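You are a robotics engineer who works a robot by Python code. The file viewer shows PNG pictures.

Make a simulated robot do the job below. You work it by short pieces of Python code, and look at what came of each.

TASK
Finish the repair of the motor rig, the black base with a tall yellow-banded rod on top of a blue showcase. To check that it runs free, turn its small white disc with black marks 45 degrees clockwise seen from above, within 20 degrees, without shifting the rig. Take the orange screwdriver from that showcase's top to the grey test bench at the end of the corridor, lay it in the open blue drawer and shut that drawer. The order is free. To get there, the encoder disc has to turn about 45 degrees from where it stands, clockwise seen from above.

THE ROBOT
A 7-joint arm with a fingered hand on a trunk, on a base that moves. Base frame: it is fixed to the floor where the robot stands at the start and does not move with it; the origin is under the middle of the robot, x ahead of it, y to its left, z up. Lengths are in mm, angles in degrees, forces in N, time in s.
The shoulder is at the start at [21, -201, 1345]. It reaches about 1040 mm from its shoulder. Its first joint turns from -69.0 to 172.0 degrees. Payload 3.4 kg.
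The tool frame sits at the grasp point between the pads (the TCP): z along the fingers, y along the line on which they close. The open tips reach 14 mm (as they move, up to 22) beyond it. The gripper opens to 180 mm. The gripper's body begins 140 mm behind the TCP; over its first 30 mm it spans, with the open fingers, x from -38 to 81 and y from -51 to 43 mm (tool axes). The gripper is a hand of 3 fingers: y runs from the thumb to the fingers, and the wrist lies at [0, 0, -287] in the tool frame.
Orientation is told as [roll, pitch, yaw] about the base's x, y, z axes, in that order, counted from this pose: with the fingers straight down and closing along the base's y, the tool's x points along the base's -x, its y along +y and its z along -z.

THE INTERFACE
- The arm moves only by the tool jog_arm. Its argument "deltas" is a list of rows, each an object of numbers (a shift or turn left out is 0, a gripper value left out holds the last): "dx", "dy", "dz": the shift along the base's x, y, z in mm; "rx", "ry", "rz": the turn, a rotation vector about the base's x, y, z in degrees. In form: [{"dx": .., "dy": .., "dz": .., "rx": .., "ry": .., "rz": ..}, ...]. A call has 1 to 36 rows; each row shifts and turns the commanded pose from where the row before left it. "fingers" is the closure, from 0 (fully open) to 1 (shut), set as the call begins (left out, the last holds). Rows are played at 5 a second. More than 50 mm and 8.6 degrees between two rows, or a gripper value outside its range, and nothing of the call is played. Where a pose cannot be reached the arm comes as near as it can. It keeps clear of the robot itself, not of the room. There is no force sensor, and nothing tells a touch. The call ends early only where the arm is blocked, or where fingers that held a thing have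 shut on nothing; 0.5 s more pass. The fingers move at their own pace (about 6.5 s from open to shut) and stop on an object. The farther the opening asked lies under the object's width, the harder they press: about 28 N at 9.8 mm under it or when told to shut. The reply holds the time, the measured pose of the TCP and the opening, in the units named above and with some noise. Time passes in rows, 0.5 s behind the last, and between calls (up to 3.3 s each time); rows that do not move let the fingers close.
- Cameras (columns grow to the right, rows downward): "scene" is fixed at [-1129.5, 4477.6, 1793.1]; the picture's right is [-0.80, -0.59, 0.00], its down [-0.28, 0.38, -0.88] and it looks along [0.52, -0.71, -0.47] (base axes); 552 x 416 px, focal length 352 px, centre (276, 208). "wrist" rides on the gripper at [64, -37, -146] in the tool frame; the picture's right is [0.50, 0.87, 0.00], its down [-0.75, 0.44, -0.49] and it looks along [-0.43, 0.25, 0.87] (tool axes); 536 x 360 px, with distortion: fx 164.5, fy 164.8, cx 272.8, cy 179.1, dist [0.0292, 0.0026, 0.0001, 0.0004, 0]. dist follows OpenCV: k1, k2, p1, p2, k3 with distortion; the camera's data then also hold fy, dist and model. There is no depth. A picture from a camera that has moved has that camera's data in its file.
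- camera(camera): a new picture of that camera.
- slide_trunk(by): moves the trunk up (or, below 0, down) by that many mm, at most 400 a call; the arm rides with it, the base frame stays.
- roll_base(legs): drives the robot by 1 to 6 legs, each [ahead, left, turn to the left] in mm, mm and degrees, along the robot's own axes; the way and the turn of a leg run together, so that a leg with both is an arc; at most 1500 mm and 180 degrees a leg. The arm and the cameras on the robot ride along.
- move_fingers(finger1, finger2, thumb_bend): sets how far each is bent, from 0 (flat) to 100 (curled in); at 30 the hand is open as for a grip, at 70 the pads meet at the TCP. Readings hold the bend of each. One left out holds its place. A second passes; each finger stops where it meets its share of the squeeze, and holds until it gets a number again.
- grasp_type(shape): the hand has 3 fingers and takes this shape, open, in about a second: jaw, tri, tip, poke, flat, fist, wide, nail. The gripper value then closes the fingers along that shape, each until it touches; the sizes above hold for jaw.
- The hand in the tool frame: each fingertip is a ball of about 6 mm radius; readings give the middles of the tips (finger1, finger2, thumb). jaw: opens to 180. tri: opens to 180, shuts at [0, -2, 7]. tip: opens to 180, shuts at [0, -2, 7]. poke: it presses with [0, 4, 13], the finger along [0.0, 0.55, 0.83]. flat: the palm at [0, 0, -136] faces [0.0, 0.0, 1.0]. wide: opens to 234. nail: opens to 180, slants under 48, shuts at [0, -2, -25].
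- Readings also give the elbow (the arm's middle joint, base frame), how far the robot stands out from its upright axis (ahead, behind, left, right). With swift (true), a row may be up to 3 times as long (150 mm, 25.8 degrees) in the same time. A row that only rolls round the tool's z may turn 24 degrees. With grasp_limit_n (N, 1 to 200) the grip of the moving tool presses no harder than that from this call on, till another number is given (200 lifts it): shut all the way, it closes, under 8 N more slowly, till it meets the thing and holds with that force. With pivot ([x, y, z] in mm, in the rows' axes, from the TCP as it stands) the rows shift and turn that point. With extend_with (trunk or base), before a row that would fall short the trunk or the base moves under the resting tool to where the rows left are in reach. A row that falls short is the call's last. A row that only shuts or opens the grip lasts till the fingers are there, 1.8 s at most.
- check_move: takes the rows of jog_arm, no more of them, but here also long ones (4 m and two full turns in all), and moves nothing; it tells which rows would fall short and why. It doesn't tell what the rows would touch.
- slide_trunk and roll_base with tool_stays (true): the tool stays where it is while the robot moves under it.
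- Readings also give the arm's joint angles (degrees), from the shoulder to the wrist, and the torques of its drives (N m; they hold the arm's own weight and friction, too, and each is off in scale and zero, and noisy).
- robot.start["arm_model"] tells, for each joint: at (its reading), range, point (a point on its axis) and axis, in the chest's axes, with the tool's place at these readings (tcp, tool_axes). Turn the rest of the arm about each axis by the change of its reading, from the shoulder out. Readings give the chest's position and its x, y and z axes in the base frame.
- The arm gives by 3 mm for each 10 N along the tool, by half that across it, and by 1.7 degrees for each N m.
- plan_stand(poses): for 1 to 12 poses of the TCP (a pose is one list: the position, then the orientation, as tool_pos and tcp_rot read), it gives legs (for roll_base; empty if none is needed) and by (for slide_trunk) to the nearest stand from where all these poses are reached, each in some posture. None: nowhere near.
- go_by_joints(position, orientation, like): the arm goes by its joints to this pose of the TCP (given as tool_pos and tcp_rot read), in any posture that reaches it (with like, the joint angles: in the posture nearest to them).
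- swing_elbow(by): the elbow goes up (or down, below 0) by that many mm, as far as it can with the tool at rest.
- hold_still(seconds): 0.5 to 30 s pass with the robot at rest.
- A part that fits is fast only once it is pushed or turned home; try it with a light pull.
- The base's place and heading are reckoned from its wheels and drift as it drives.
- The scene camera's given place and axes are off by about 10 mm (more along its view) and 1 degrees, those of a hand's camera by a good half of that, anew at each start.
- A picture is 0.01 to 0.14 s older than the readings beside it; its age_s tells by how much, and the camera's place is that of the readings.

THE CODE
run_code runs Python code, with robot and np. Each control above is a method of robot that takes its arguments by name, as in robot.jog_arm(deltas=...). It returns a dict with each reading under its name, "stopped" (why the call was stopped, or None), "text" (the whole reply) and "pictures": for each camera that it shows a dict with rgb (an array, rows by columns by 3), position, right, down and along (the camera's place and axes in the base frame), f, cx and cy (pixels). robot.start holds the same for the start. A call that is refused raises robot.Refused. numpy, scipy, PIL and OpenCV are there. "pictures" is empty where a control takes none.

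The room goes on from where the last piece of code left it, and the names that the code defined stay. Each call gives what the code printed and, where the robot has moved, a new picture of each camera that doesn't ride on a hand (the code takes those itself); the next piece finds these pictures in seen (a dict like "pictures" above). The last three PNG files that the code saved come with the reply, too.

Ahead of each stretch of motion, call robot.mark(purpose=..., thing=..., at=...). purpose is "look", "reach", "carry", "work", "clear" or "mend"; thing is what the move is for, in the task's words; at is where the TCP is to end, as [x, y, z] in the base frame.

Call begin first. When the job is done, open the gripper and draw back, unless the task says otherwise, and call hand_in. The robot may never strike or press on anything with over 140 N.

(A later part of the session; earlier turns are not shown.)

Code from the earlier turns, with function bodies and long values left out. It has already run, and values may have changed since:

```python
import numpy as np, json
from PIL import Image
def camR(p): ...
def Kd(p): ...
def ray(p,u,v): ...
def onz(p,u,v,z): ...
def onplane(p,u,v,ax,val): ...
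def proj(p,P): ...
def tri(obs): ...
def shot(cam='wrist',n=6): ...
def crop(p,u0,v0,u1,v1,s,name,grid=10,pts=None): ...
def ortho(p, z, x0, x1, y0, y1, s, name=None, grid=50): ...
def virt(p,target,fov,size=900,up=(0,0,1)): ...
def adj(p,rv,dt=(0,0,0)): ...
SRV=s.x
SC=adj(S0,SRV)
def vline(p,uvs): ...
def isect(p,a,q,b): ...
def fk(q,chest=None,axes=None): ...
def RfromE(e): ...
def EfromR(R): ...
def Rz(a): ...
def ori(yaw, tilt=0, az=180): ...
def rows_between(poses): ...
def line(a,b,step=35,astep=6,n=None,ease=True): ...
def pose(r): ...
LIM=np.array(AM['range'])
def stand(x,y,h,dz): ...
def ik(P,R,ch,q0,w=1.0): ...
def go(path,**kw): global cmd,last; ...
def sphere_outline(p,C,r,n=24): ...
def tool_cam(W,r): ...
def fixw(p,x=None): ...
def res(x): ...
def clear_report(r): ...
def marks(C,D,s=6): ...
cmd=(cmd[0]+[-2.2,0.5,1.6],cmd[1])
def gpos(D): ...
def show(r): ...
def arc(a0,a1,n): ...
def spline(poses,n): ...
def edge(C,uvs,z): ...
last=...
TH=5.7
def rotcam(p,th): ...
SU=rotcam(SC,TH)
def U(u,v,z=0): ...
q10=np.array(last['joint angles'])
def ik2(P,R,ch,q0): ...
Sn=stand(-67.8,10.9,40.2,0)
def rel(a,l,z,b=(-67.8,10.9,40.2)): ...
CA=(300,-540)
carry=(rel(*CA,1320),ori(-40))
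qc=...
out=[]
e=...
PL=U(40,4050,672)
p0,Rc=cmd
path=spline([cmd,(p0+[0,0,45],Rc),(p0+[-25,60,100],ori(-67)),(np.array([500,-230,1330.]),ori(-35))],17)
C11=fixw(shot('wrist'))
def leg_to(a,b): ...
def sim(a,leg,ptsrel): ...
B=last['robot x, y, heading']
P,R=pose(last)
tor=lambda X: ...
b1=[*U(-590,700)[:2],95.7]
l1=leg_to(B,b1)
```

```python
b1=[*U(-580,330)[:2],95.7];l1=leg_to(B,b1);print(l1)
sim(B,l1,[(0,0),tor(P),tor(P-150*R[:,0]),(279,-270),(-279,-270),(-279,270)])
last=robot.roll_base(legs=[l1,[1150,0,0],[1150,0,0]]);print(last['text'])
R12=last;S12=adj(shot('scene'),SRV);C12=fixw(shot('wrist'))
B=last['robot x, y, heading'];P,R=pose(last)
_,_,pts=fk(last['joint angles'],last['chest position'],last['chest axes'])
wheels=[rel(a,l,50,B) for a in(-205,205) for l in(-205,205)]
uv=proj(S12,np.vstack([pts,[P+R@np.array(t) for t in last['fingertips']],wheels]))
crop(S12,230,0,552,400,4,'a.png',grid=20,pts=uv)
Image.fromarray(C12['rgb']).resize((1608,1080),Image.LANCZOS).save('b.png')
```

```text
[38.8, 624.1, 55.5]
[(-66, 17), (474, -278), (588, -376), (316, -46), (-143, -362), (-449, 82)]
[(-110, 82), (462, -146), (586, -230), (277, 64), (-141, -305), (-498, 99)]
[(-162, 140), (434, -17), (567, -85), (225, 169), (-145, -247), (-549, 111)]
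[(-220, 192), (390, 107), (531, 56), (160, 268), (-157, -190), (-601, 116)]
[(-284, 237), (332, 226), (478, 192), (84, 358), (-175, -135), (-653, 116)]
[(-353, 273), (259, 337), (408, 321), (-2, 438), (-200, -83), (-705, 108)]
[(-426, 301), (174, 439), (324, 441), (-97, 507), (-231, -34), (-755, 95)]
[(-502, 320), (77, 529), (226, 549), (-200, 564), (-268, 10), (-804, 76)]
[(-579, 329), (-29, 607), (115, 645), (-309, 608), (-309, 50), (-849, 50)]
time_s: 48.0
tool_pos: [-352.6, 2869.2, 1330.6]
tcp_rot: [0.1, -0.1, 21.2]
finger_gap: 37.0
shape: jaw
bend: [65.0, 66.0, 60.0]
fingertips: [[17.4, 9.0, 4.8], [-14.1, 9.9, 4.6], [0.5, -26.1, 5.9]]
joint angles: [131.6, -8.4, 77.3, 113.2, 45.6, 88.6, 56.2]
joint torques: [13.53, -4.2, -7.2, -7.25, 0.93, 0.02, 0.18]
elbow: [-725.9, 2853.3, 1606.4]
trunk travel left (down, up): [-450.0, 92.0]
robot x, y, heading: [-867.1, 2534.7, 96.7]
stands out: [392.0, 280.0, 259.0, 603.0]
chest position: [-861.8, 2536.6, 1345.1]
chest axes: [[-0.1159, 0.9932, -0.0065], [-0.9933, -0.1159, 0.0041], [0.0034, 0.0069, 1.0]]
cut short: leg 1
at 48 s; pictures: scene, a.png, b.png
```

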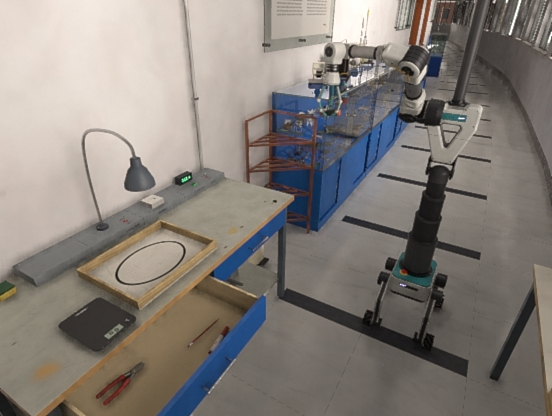

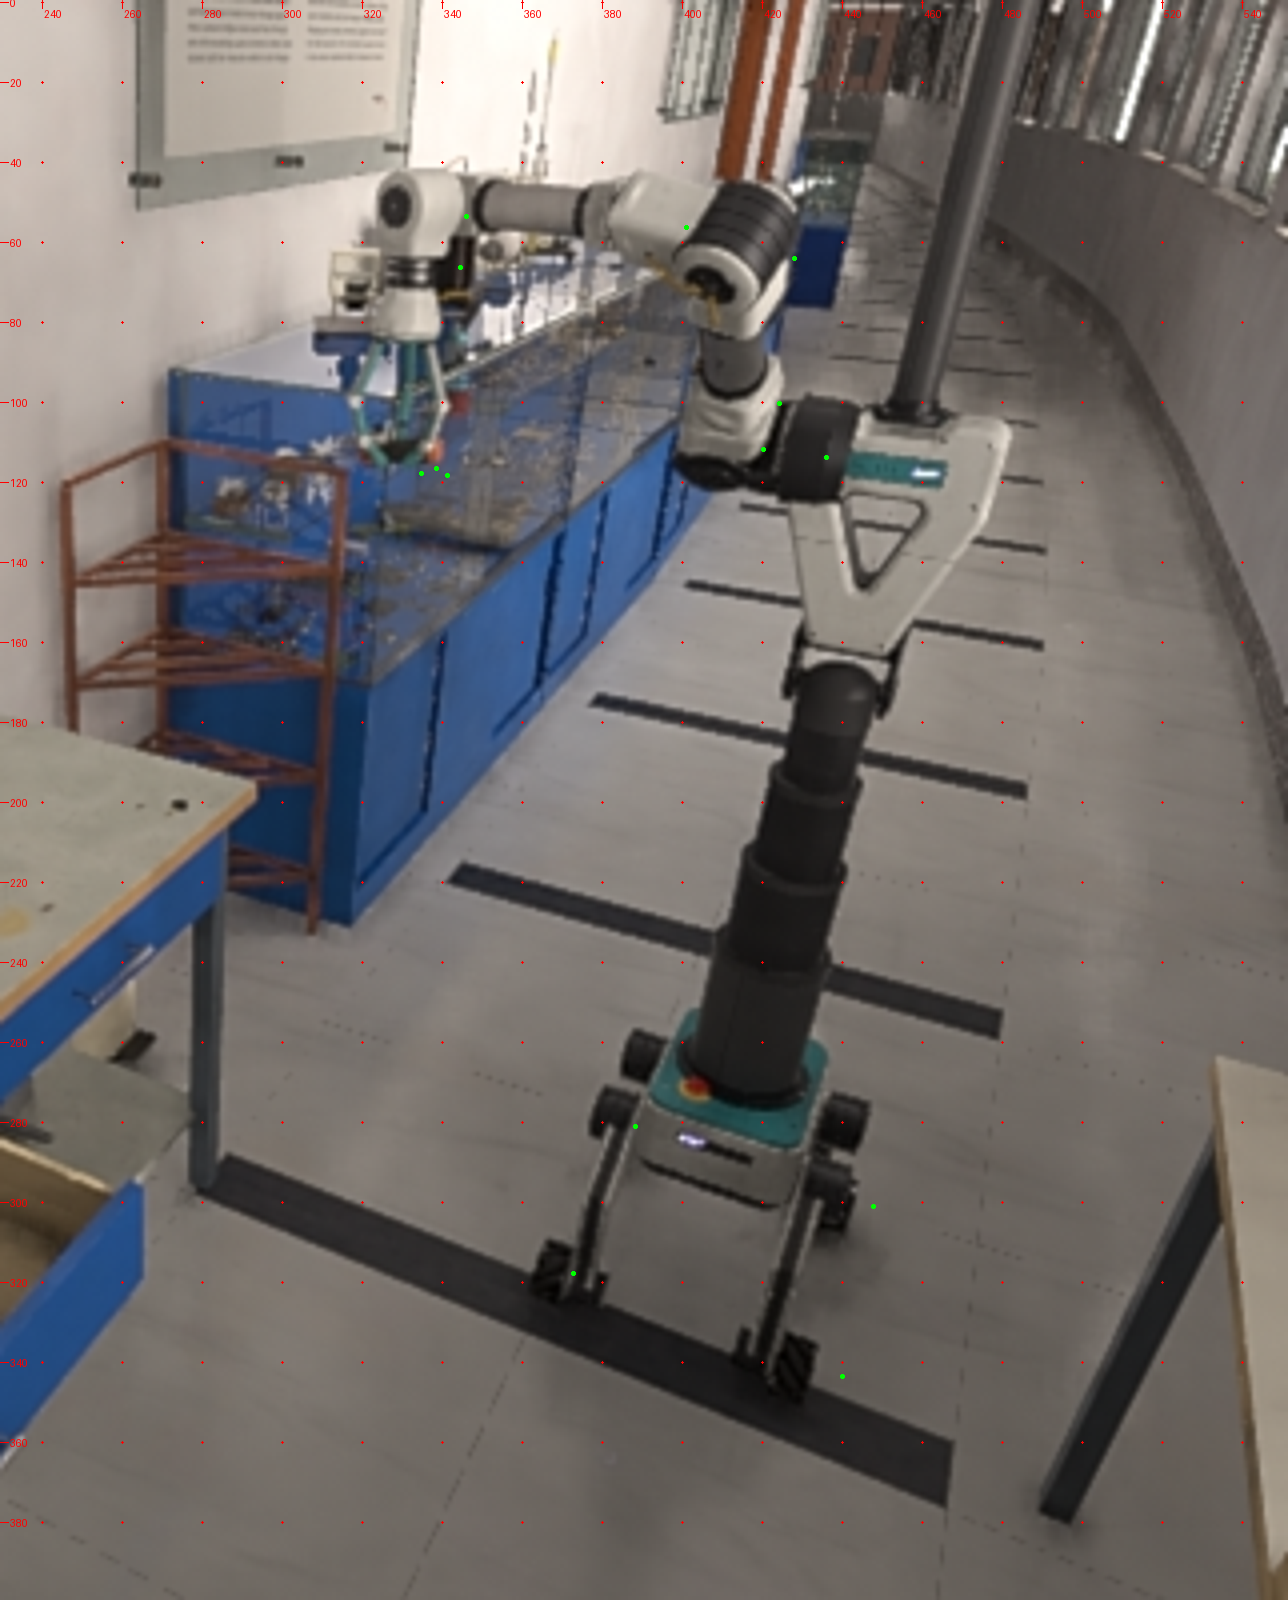

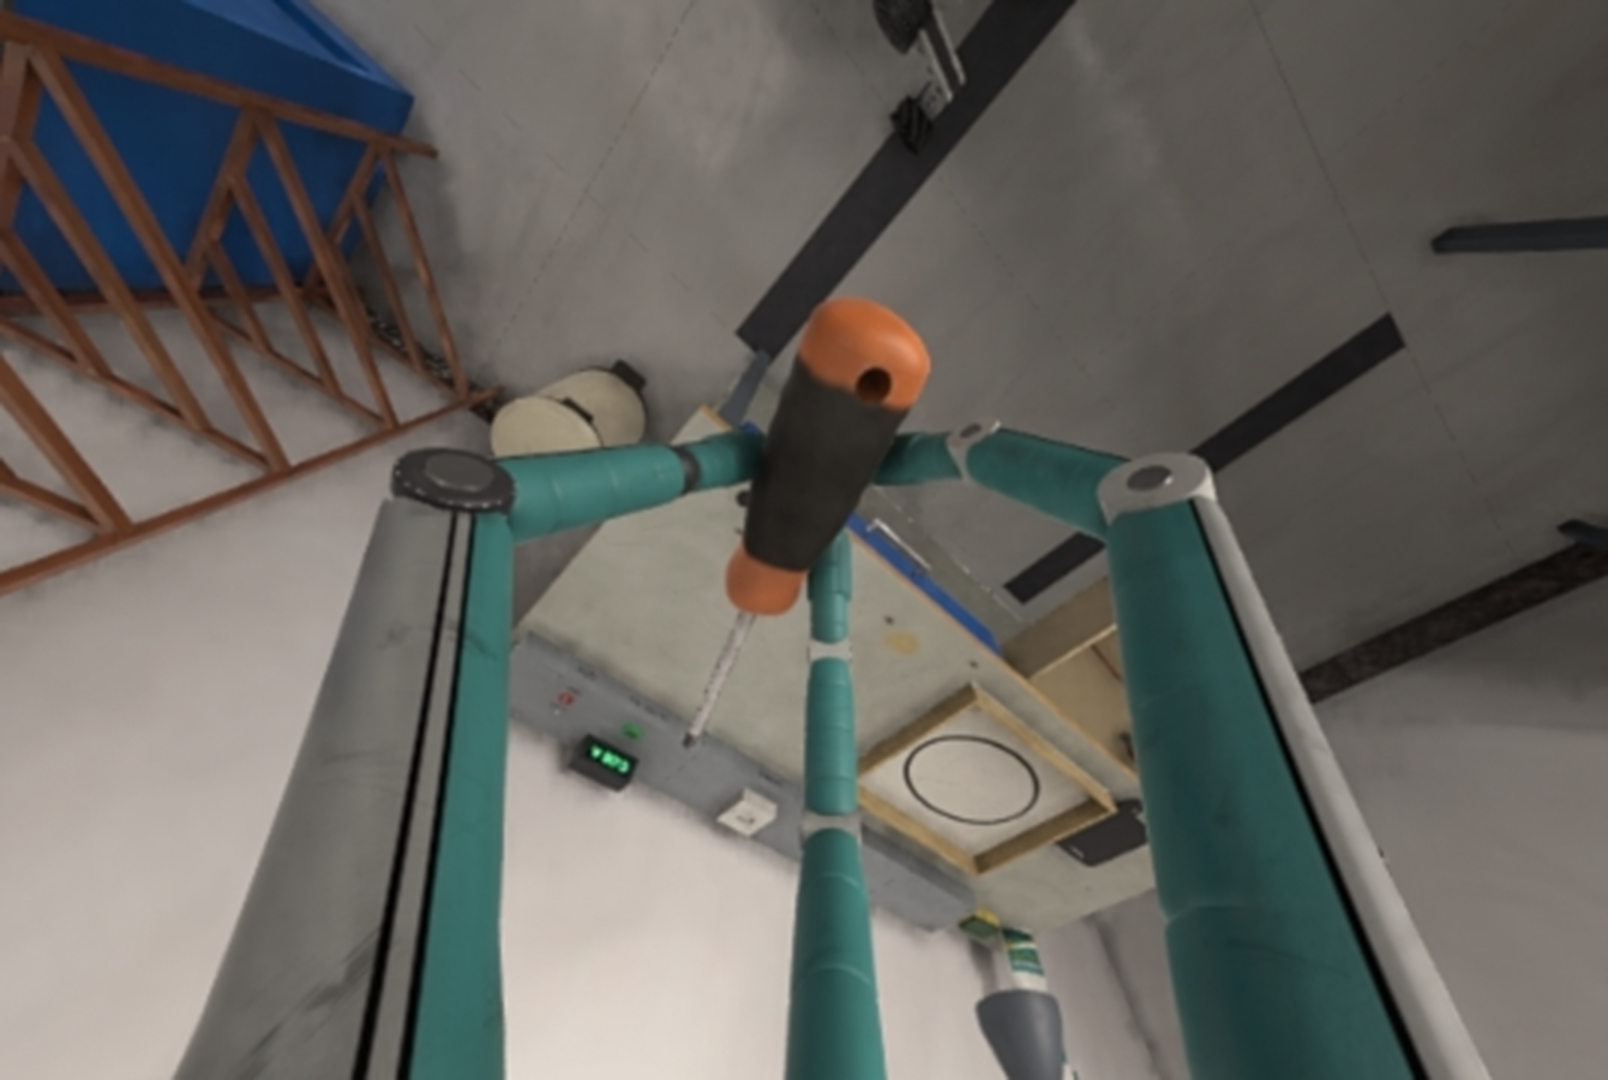

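```python
print(last['stopped'],{k:v for k,v in last.items() if 'cut' in k})
pairs=[((245.3,111),(286,288),0),((137.5,32.5),(317.5,231),0),((146,51),(308,233.5),0),((477,81),(490,377),0),((234,134),(293.3,195.3),797),((300.5,213.5),(232,230.3),797),((296,206.3),(241,226.3),797),((324,221),(225,246.7),797)]
CU=rotcam(C12,TH)
for a,b,z in pairs: print(onz(CU,*a,z).round(),onz(SU,*b,z).round(),(onz(SU,*b,z)-onz(CU,*a,z)).round())
print('far leg',onz(CU,521,176,0),'end wall',onz(CU,480,204,0))
A=np.hstack([np.array(Image.fromarray(s['rgb']).crop((345,0,395,70)).resize((600,840),Image.BICUBIC)) for s in(SC,S12)]);Image.fromarray(A).save('a.png')
```

```text
None {'cut short': 'leg 1'}
[ 177. 2809.   -0.] [ 238. 2811.    0.] [61.  3.  0.]
[ 326. 2000.    0.] [ 358. 1984.    0.] [ 32. -16.   0.]
[ 381. 2078.    0.] [ 416. 2068.    0.] [ 35. -10.   0.]
[-1183.  3896.     0.] [-1102.  2860.     0.] [   81. -1037.     0.]
[ 119. 2851.  797.] [ 192. 2841.  797.] [ 74. -10.   0.]
[ 196. 3366.  797.] [ 279. 3355.  797.] [ 83. -10.   0.]
[ 182. 3312.  797.] [ 262. 3300.  797.] [ 80. -12.   0.]
[ 139. 3496.  797.] [ 222. 3490.  797.] [83. -6. -0.]
far leg [-1230.298  5057.666     0.   ] end wall [-885.218 5190.437    0.   ]
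at 48 s; pictures: a.png
```

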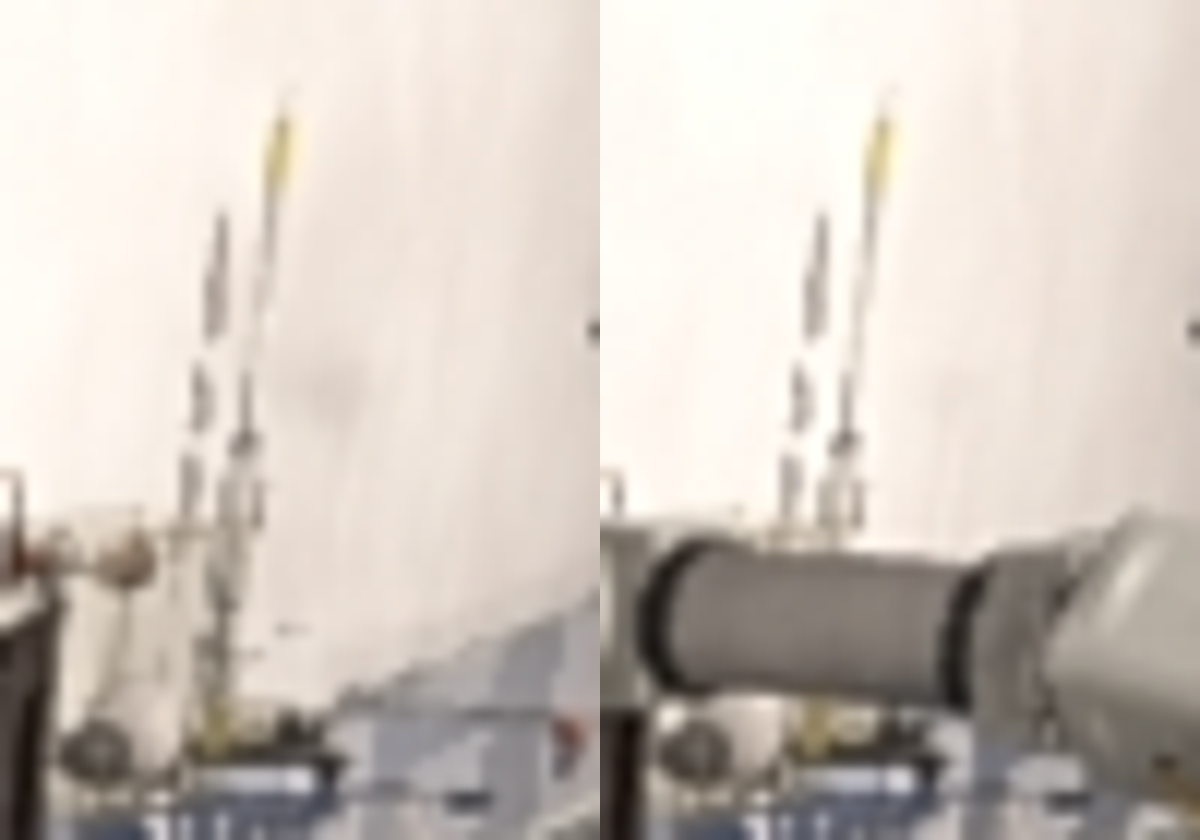

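```python
l=leg_to([*U(-553,2620)[:2],95.3],[*U(-600,3560)[:2],110]);print(l)
last=robot.roll_base(legs=[l]);print(last['text'])
R13=last;S13=adj(shot('scene'),SRV);C13=fixw(shot('wrist'))
Image.fromarray(C13['rgb']).resize((1608,1080),Image.LANCZOS).save('b.png')
ortho(rotcam(C13,TH),658,-350,350,3500,4450,1.3,'a.png')
print(Rz(-TH)@pose(last)[0])
```

```text
[941.4, -67.3, 14.7]
time_s: 52.8
tool_pos: [-635.7, 3929.2, 1329.2]
tcp_rot: [-0.2, -0.1, 36.6]
finger_gap: 37.0
shape: jaw
bend: [65.0, 66.0, 60.0]
fingertips: [[17.4, 9.0, 4.8], [-14.1, 9.9, 4.6], [0.5, -26.1, 5.9]]
joint angles: [131.7, -8.4, 77.2, 113.3, 45.5, 88.6, 56.2]
joint torques: [14.18, -5.13, -7.8, -6.63, 0.86, 0.01, 0.19]
elbow: [-991.3, 3816.1, 1602.8]
trunk travel left (down, up): [-450.0, 92.0]
robot x, y, heading: [-1038.6, 3463.7, 111.8]
stands out: [394.0, 287.0, 259.0, 603.0]
chest position: [-1036.9, 3473.6, 1344.0]
chest axes: [[-0.3748, 0.9271, -0.0078], [-0.9271, -0.3747, 0.0048], [0.0015, 0.009, 1.0]]
[-242.31 3972.91 1329.2 ]
at 53 s; pictures: scene, b.png, a.png
```

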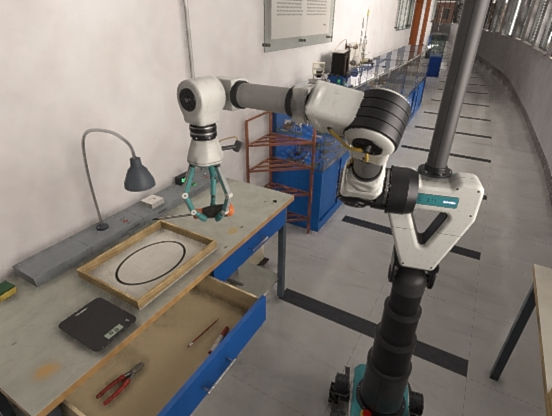

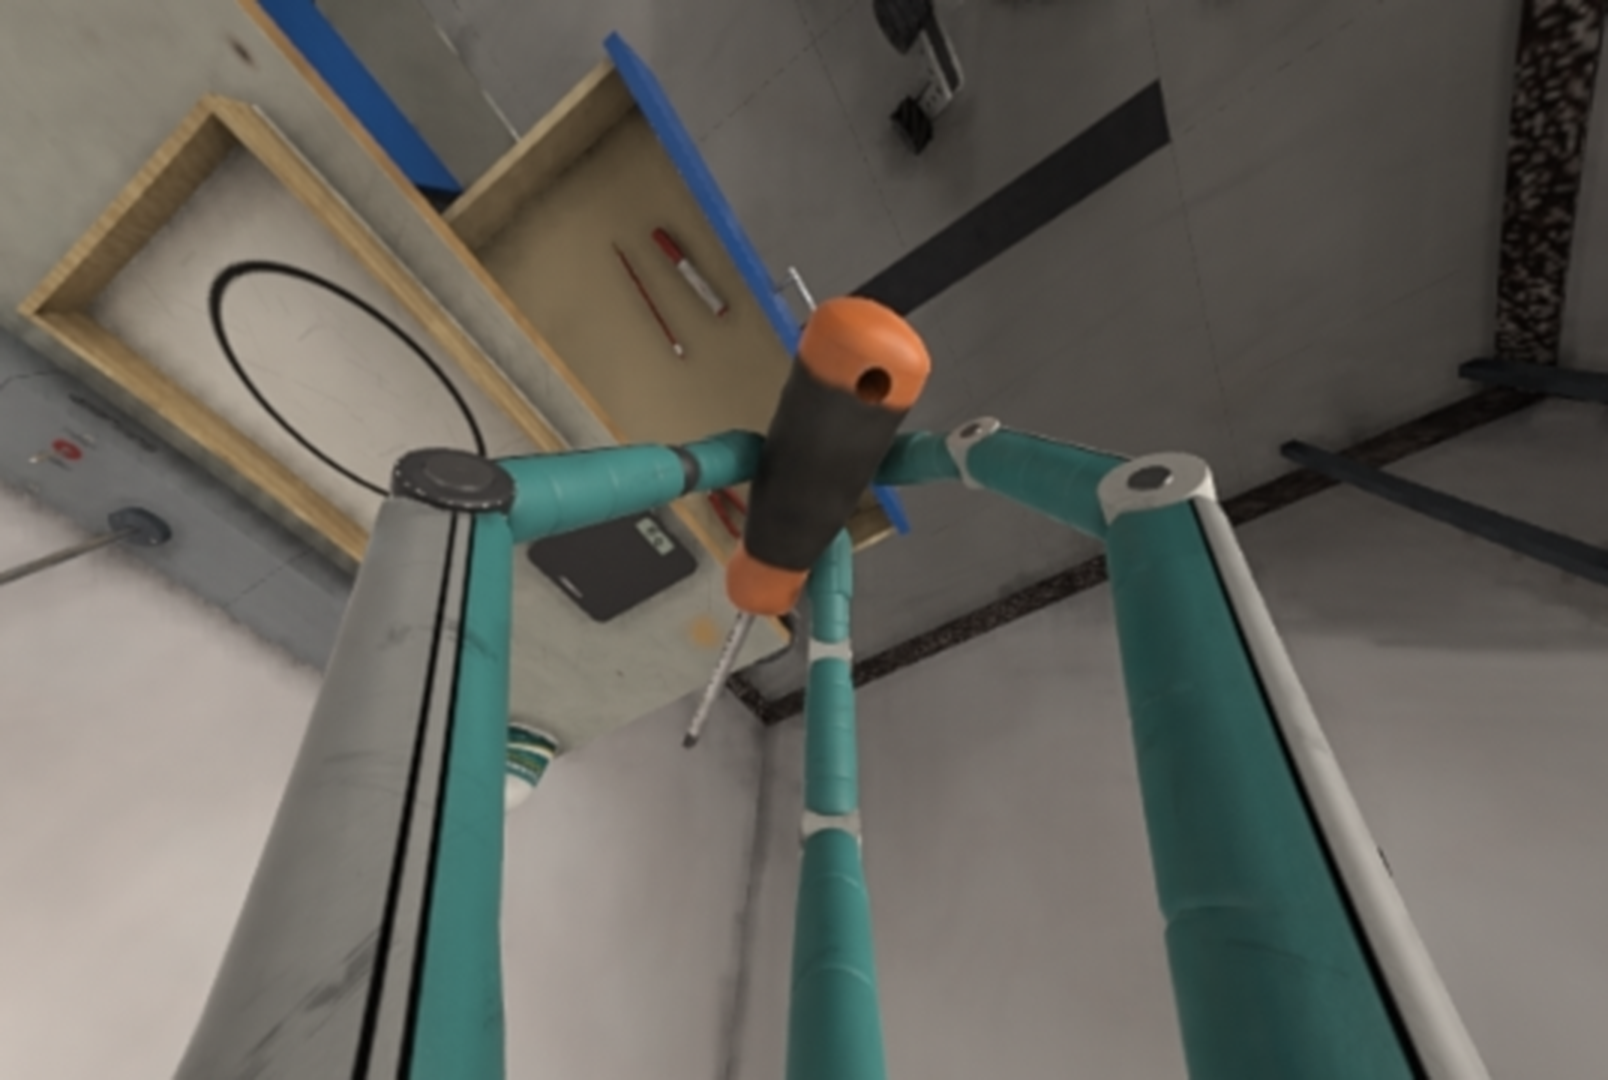

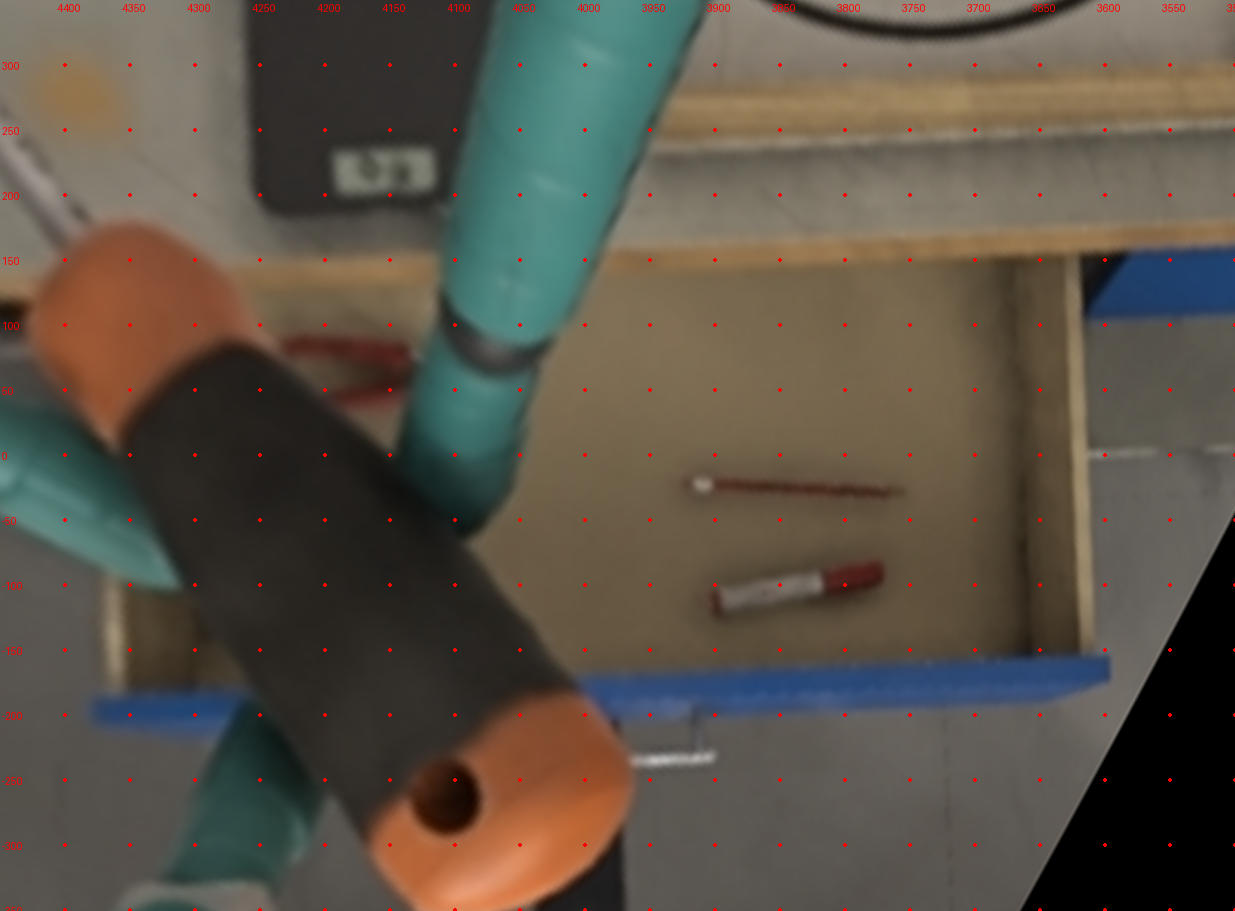

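```python
TH2=7.8
PL=U(-48,4055,672)
robot.mark(purpose='carry',thing='orange screwdriver',at=[float(x) for x in PL.round()])
last=robot.slide_trunk(by=-360);print(last['text'])
R14=last;C14=fixw(shot('wrist'));S14=adj(shot('scene'),SRV)
cmd=pose(last)
if last['stopped'] is None:
    go(line(cmd,(PL+[0,0,185],ori(90+TH2)),n=13))
    R15=last;C15=fixw(shot('wrist'));S15=adj(shot('scene'),SRV)
    Image.fromarray(C14['rgb']).resize((1608,1080),Image.LANCZOS).save('a.png')
    Image.fromarray(C15['rgb']).resize((1608,1080),Image.LANCZOS).save('b.png')
```

```text
time_s: 58.0
tool_pos: [-636.9, 3927.8, 970.6]
tcp_rot: [-0.3, 0.1, 36.5]
finger_gap: 37.0
shape: jaw
bend: [65.0, 66.0, 60.0]
fingertips: [[17.4, 9.0, 4.8], [-14.1, 9.9, 4.6], [0.5, -26.1, 5.9]]
joint angles: [133.7, 6.2, 49.3, 121.8, 50.3, 107.3, 23.2]
joint torques: [13.37, -2.85, -7.6, -5.76, 0.88, -0.09, 0.1]
elbow: [-972.6, 4010.4, 1131.0]
trunk travel left (down, up): [-90.0, 452.0]
robot x, y, heading: [-1038.5, 3463.3, 111.8]
stands out: [565.0, 286.0, 259.0, 603.0]
chest position: [-1082.3, 3578.3, 984.4]
chest axes: [[-0.3473, 0.855, -0.3852], [-0.9272, -0.3746, 0.0047], [-0.1402, 0.3588, 0.9228]]
{'stopped': None, 'time_s': 61.5, 'tool_pos': [-449.7, 4029.5, 857.4], 'tcp_rot': [0.1, -0.4, 97.7], 'finger_gap': 37.0, 'bend': [65.0, 66.0, 60.0], 'fingertips': [[17.4, 9.0, 4.8], [-14.1, 9.9, 4.6], [0.5, -26.1, 5.9]], 'joint angles': [145.5, 26.7, 77.1, 93.5, 61.7, 85.5, -18.2], 'joint torques': [11.39, -10.96, -9.02, -5.35, 0.9, 0.08, 0.16]} aim [-450.5 4030.2  857. ] [ 0.   0.  97.8]
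at 62 s; pictures: scene, a.png, b.png
```

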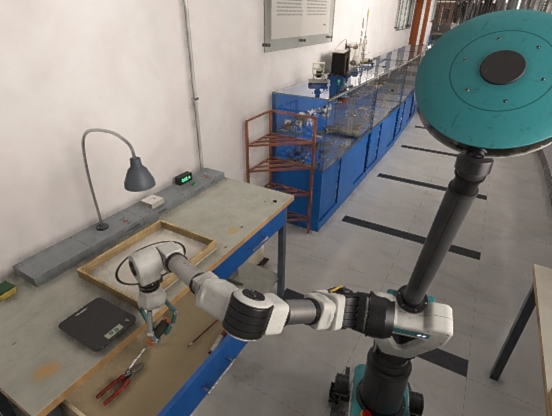

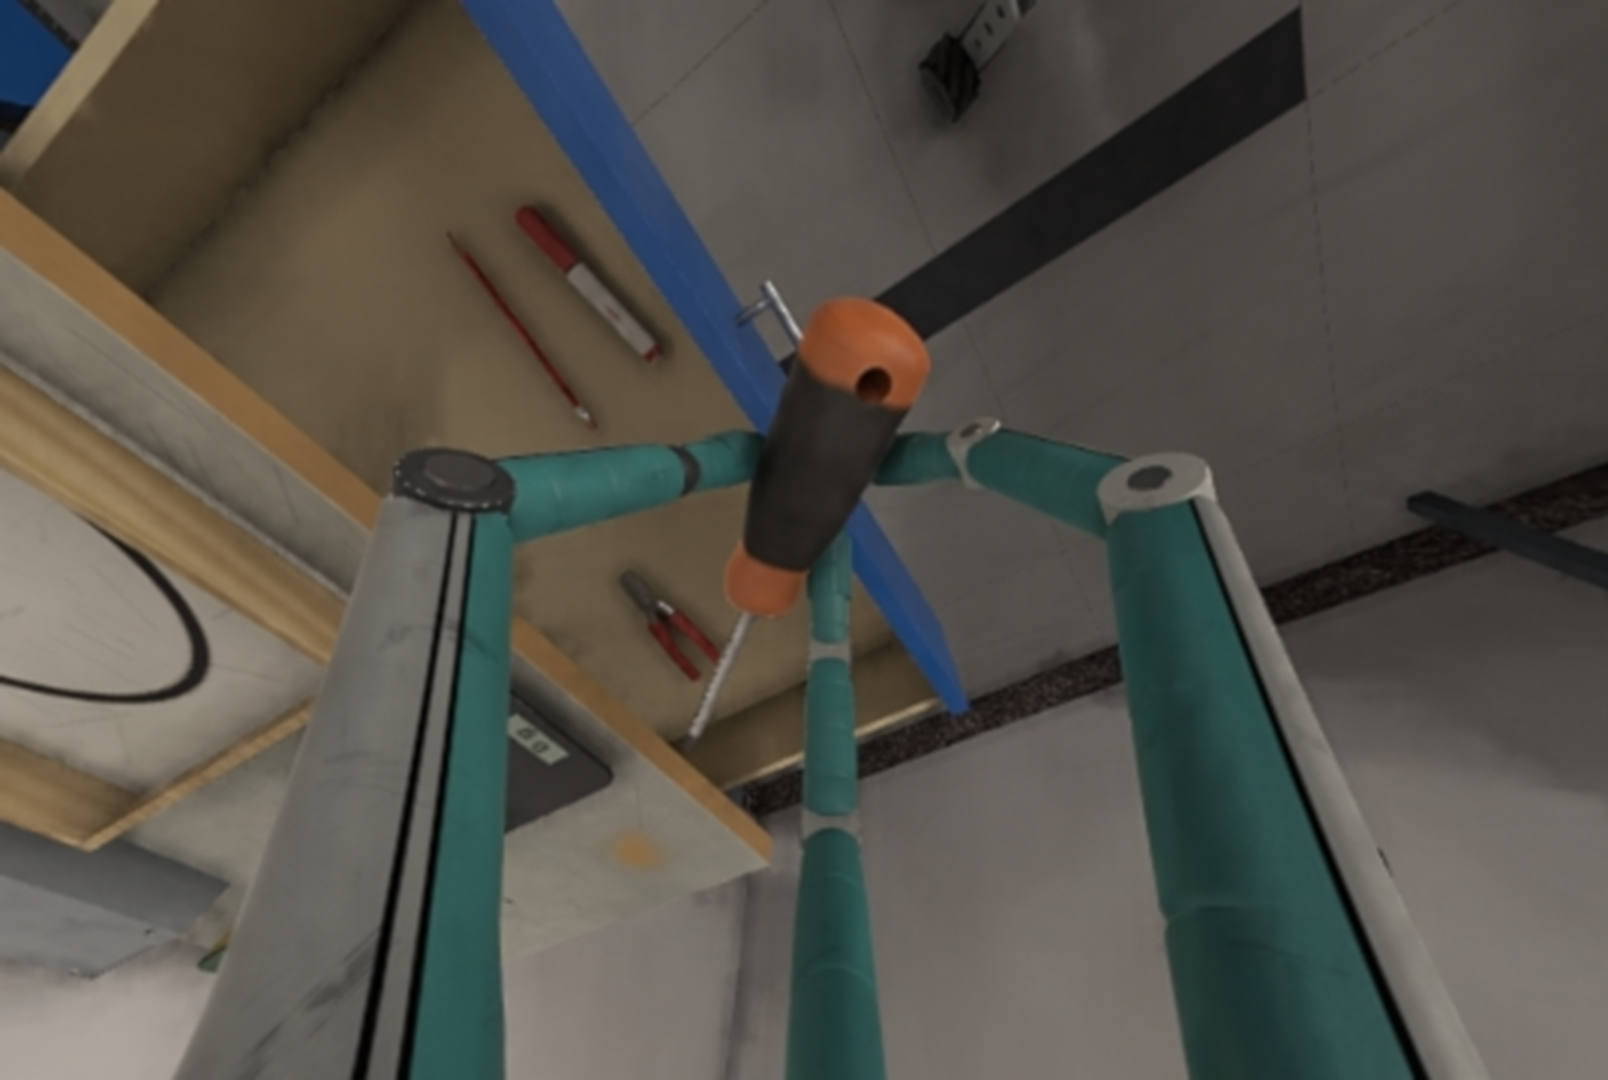

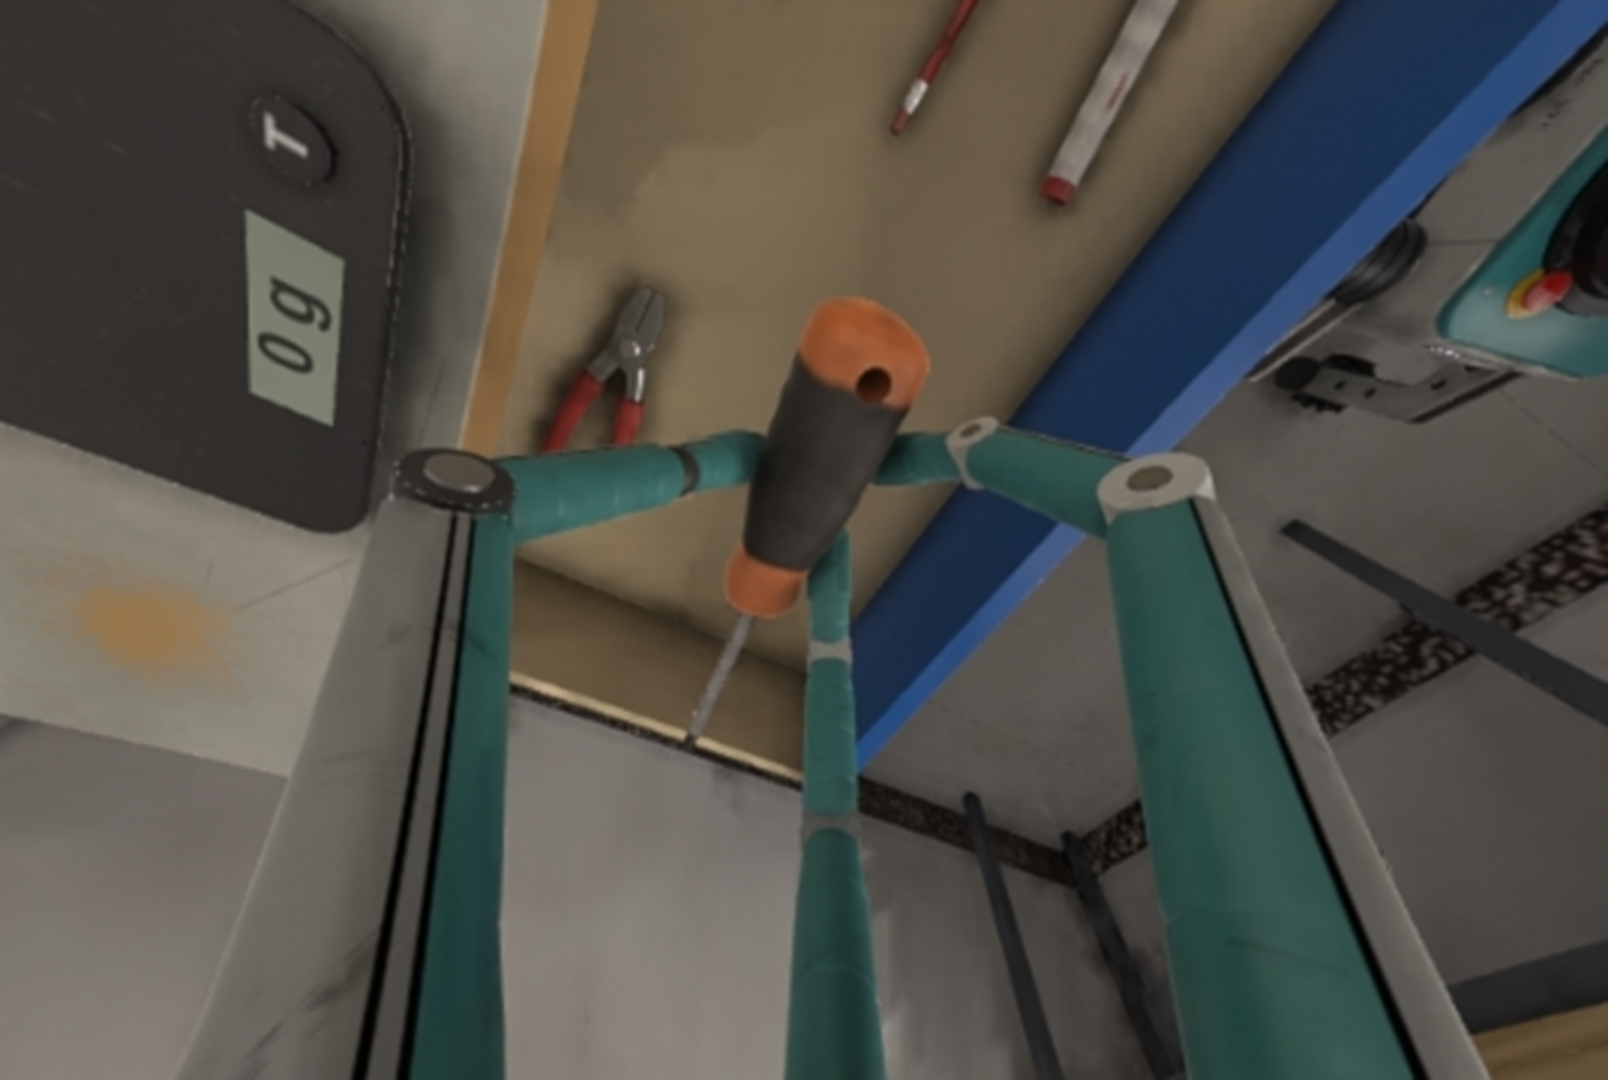

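```python
crop(C13,130,0,310,190,7,'a.png')
crop(C14,135,55,335,300,6,'b.png')
crop(C15,150,0,380,160,6,'c.png')
```

```text
at 62 s; pictures: a.png, b.png, c.png
```

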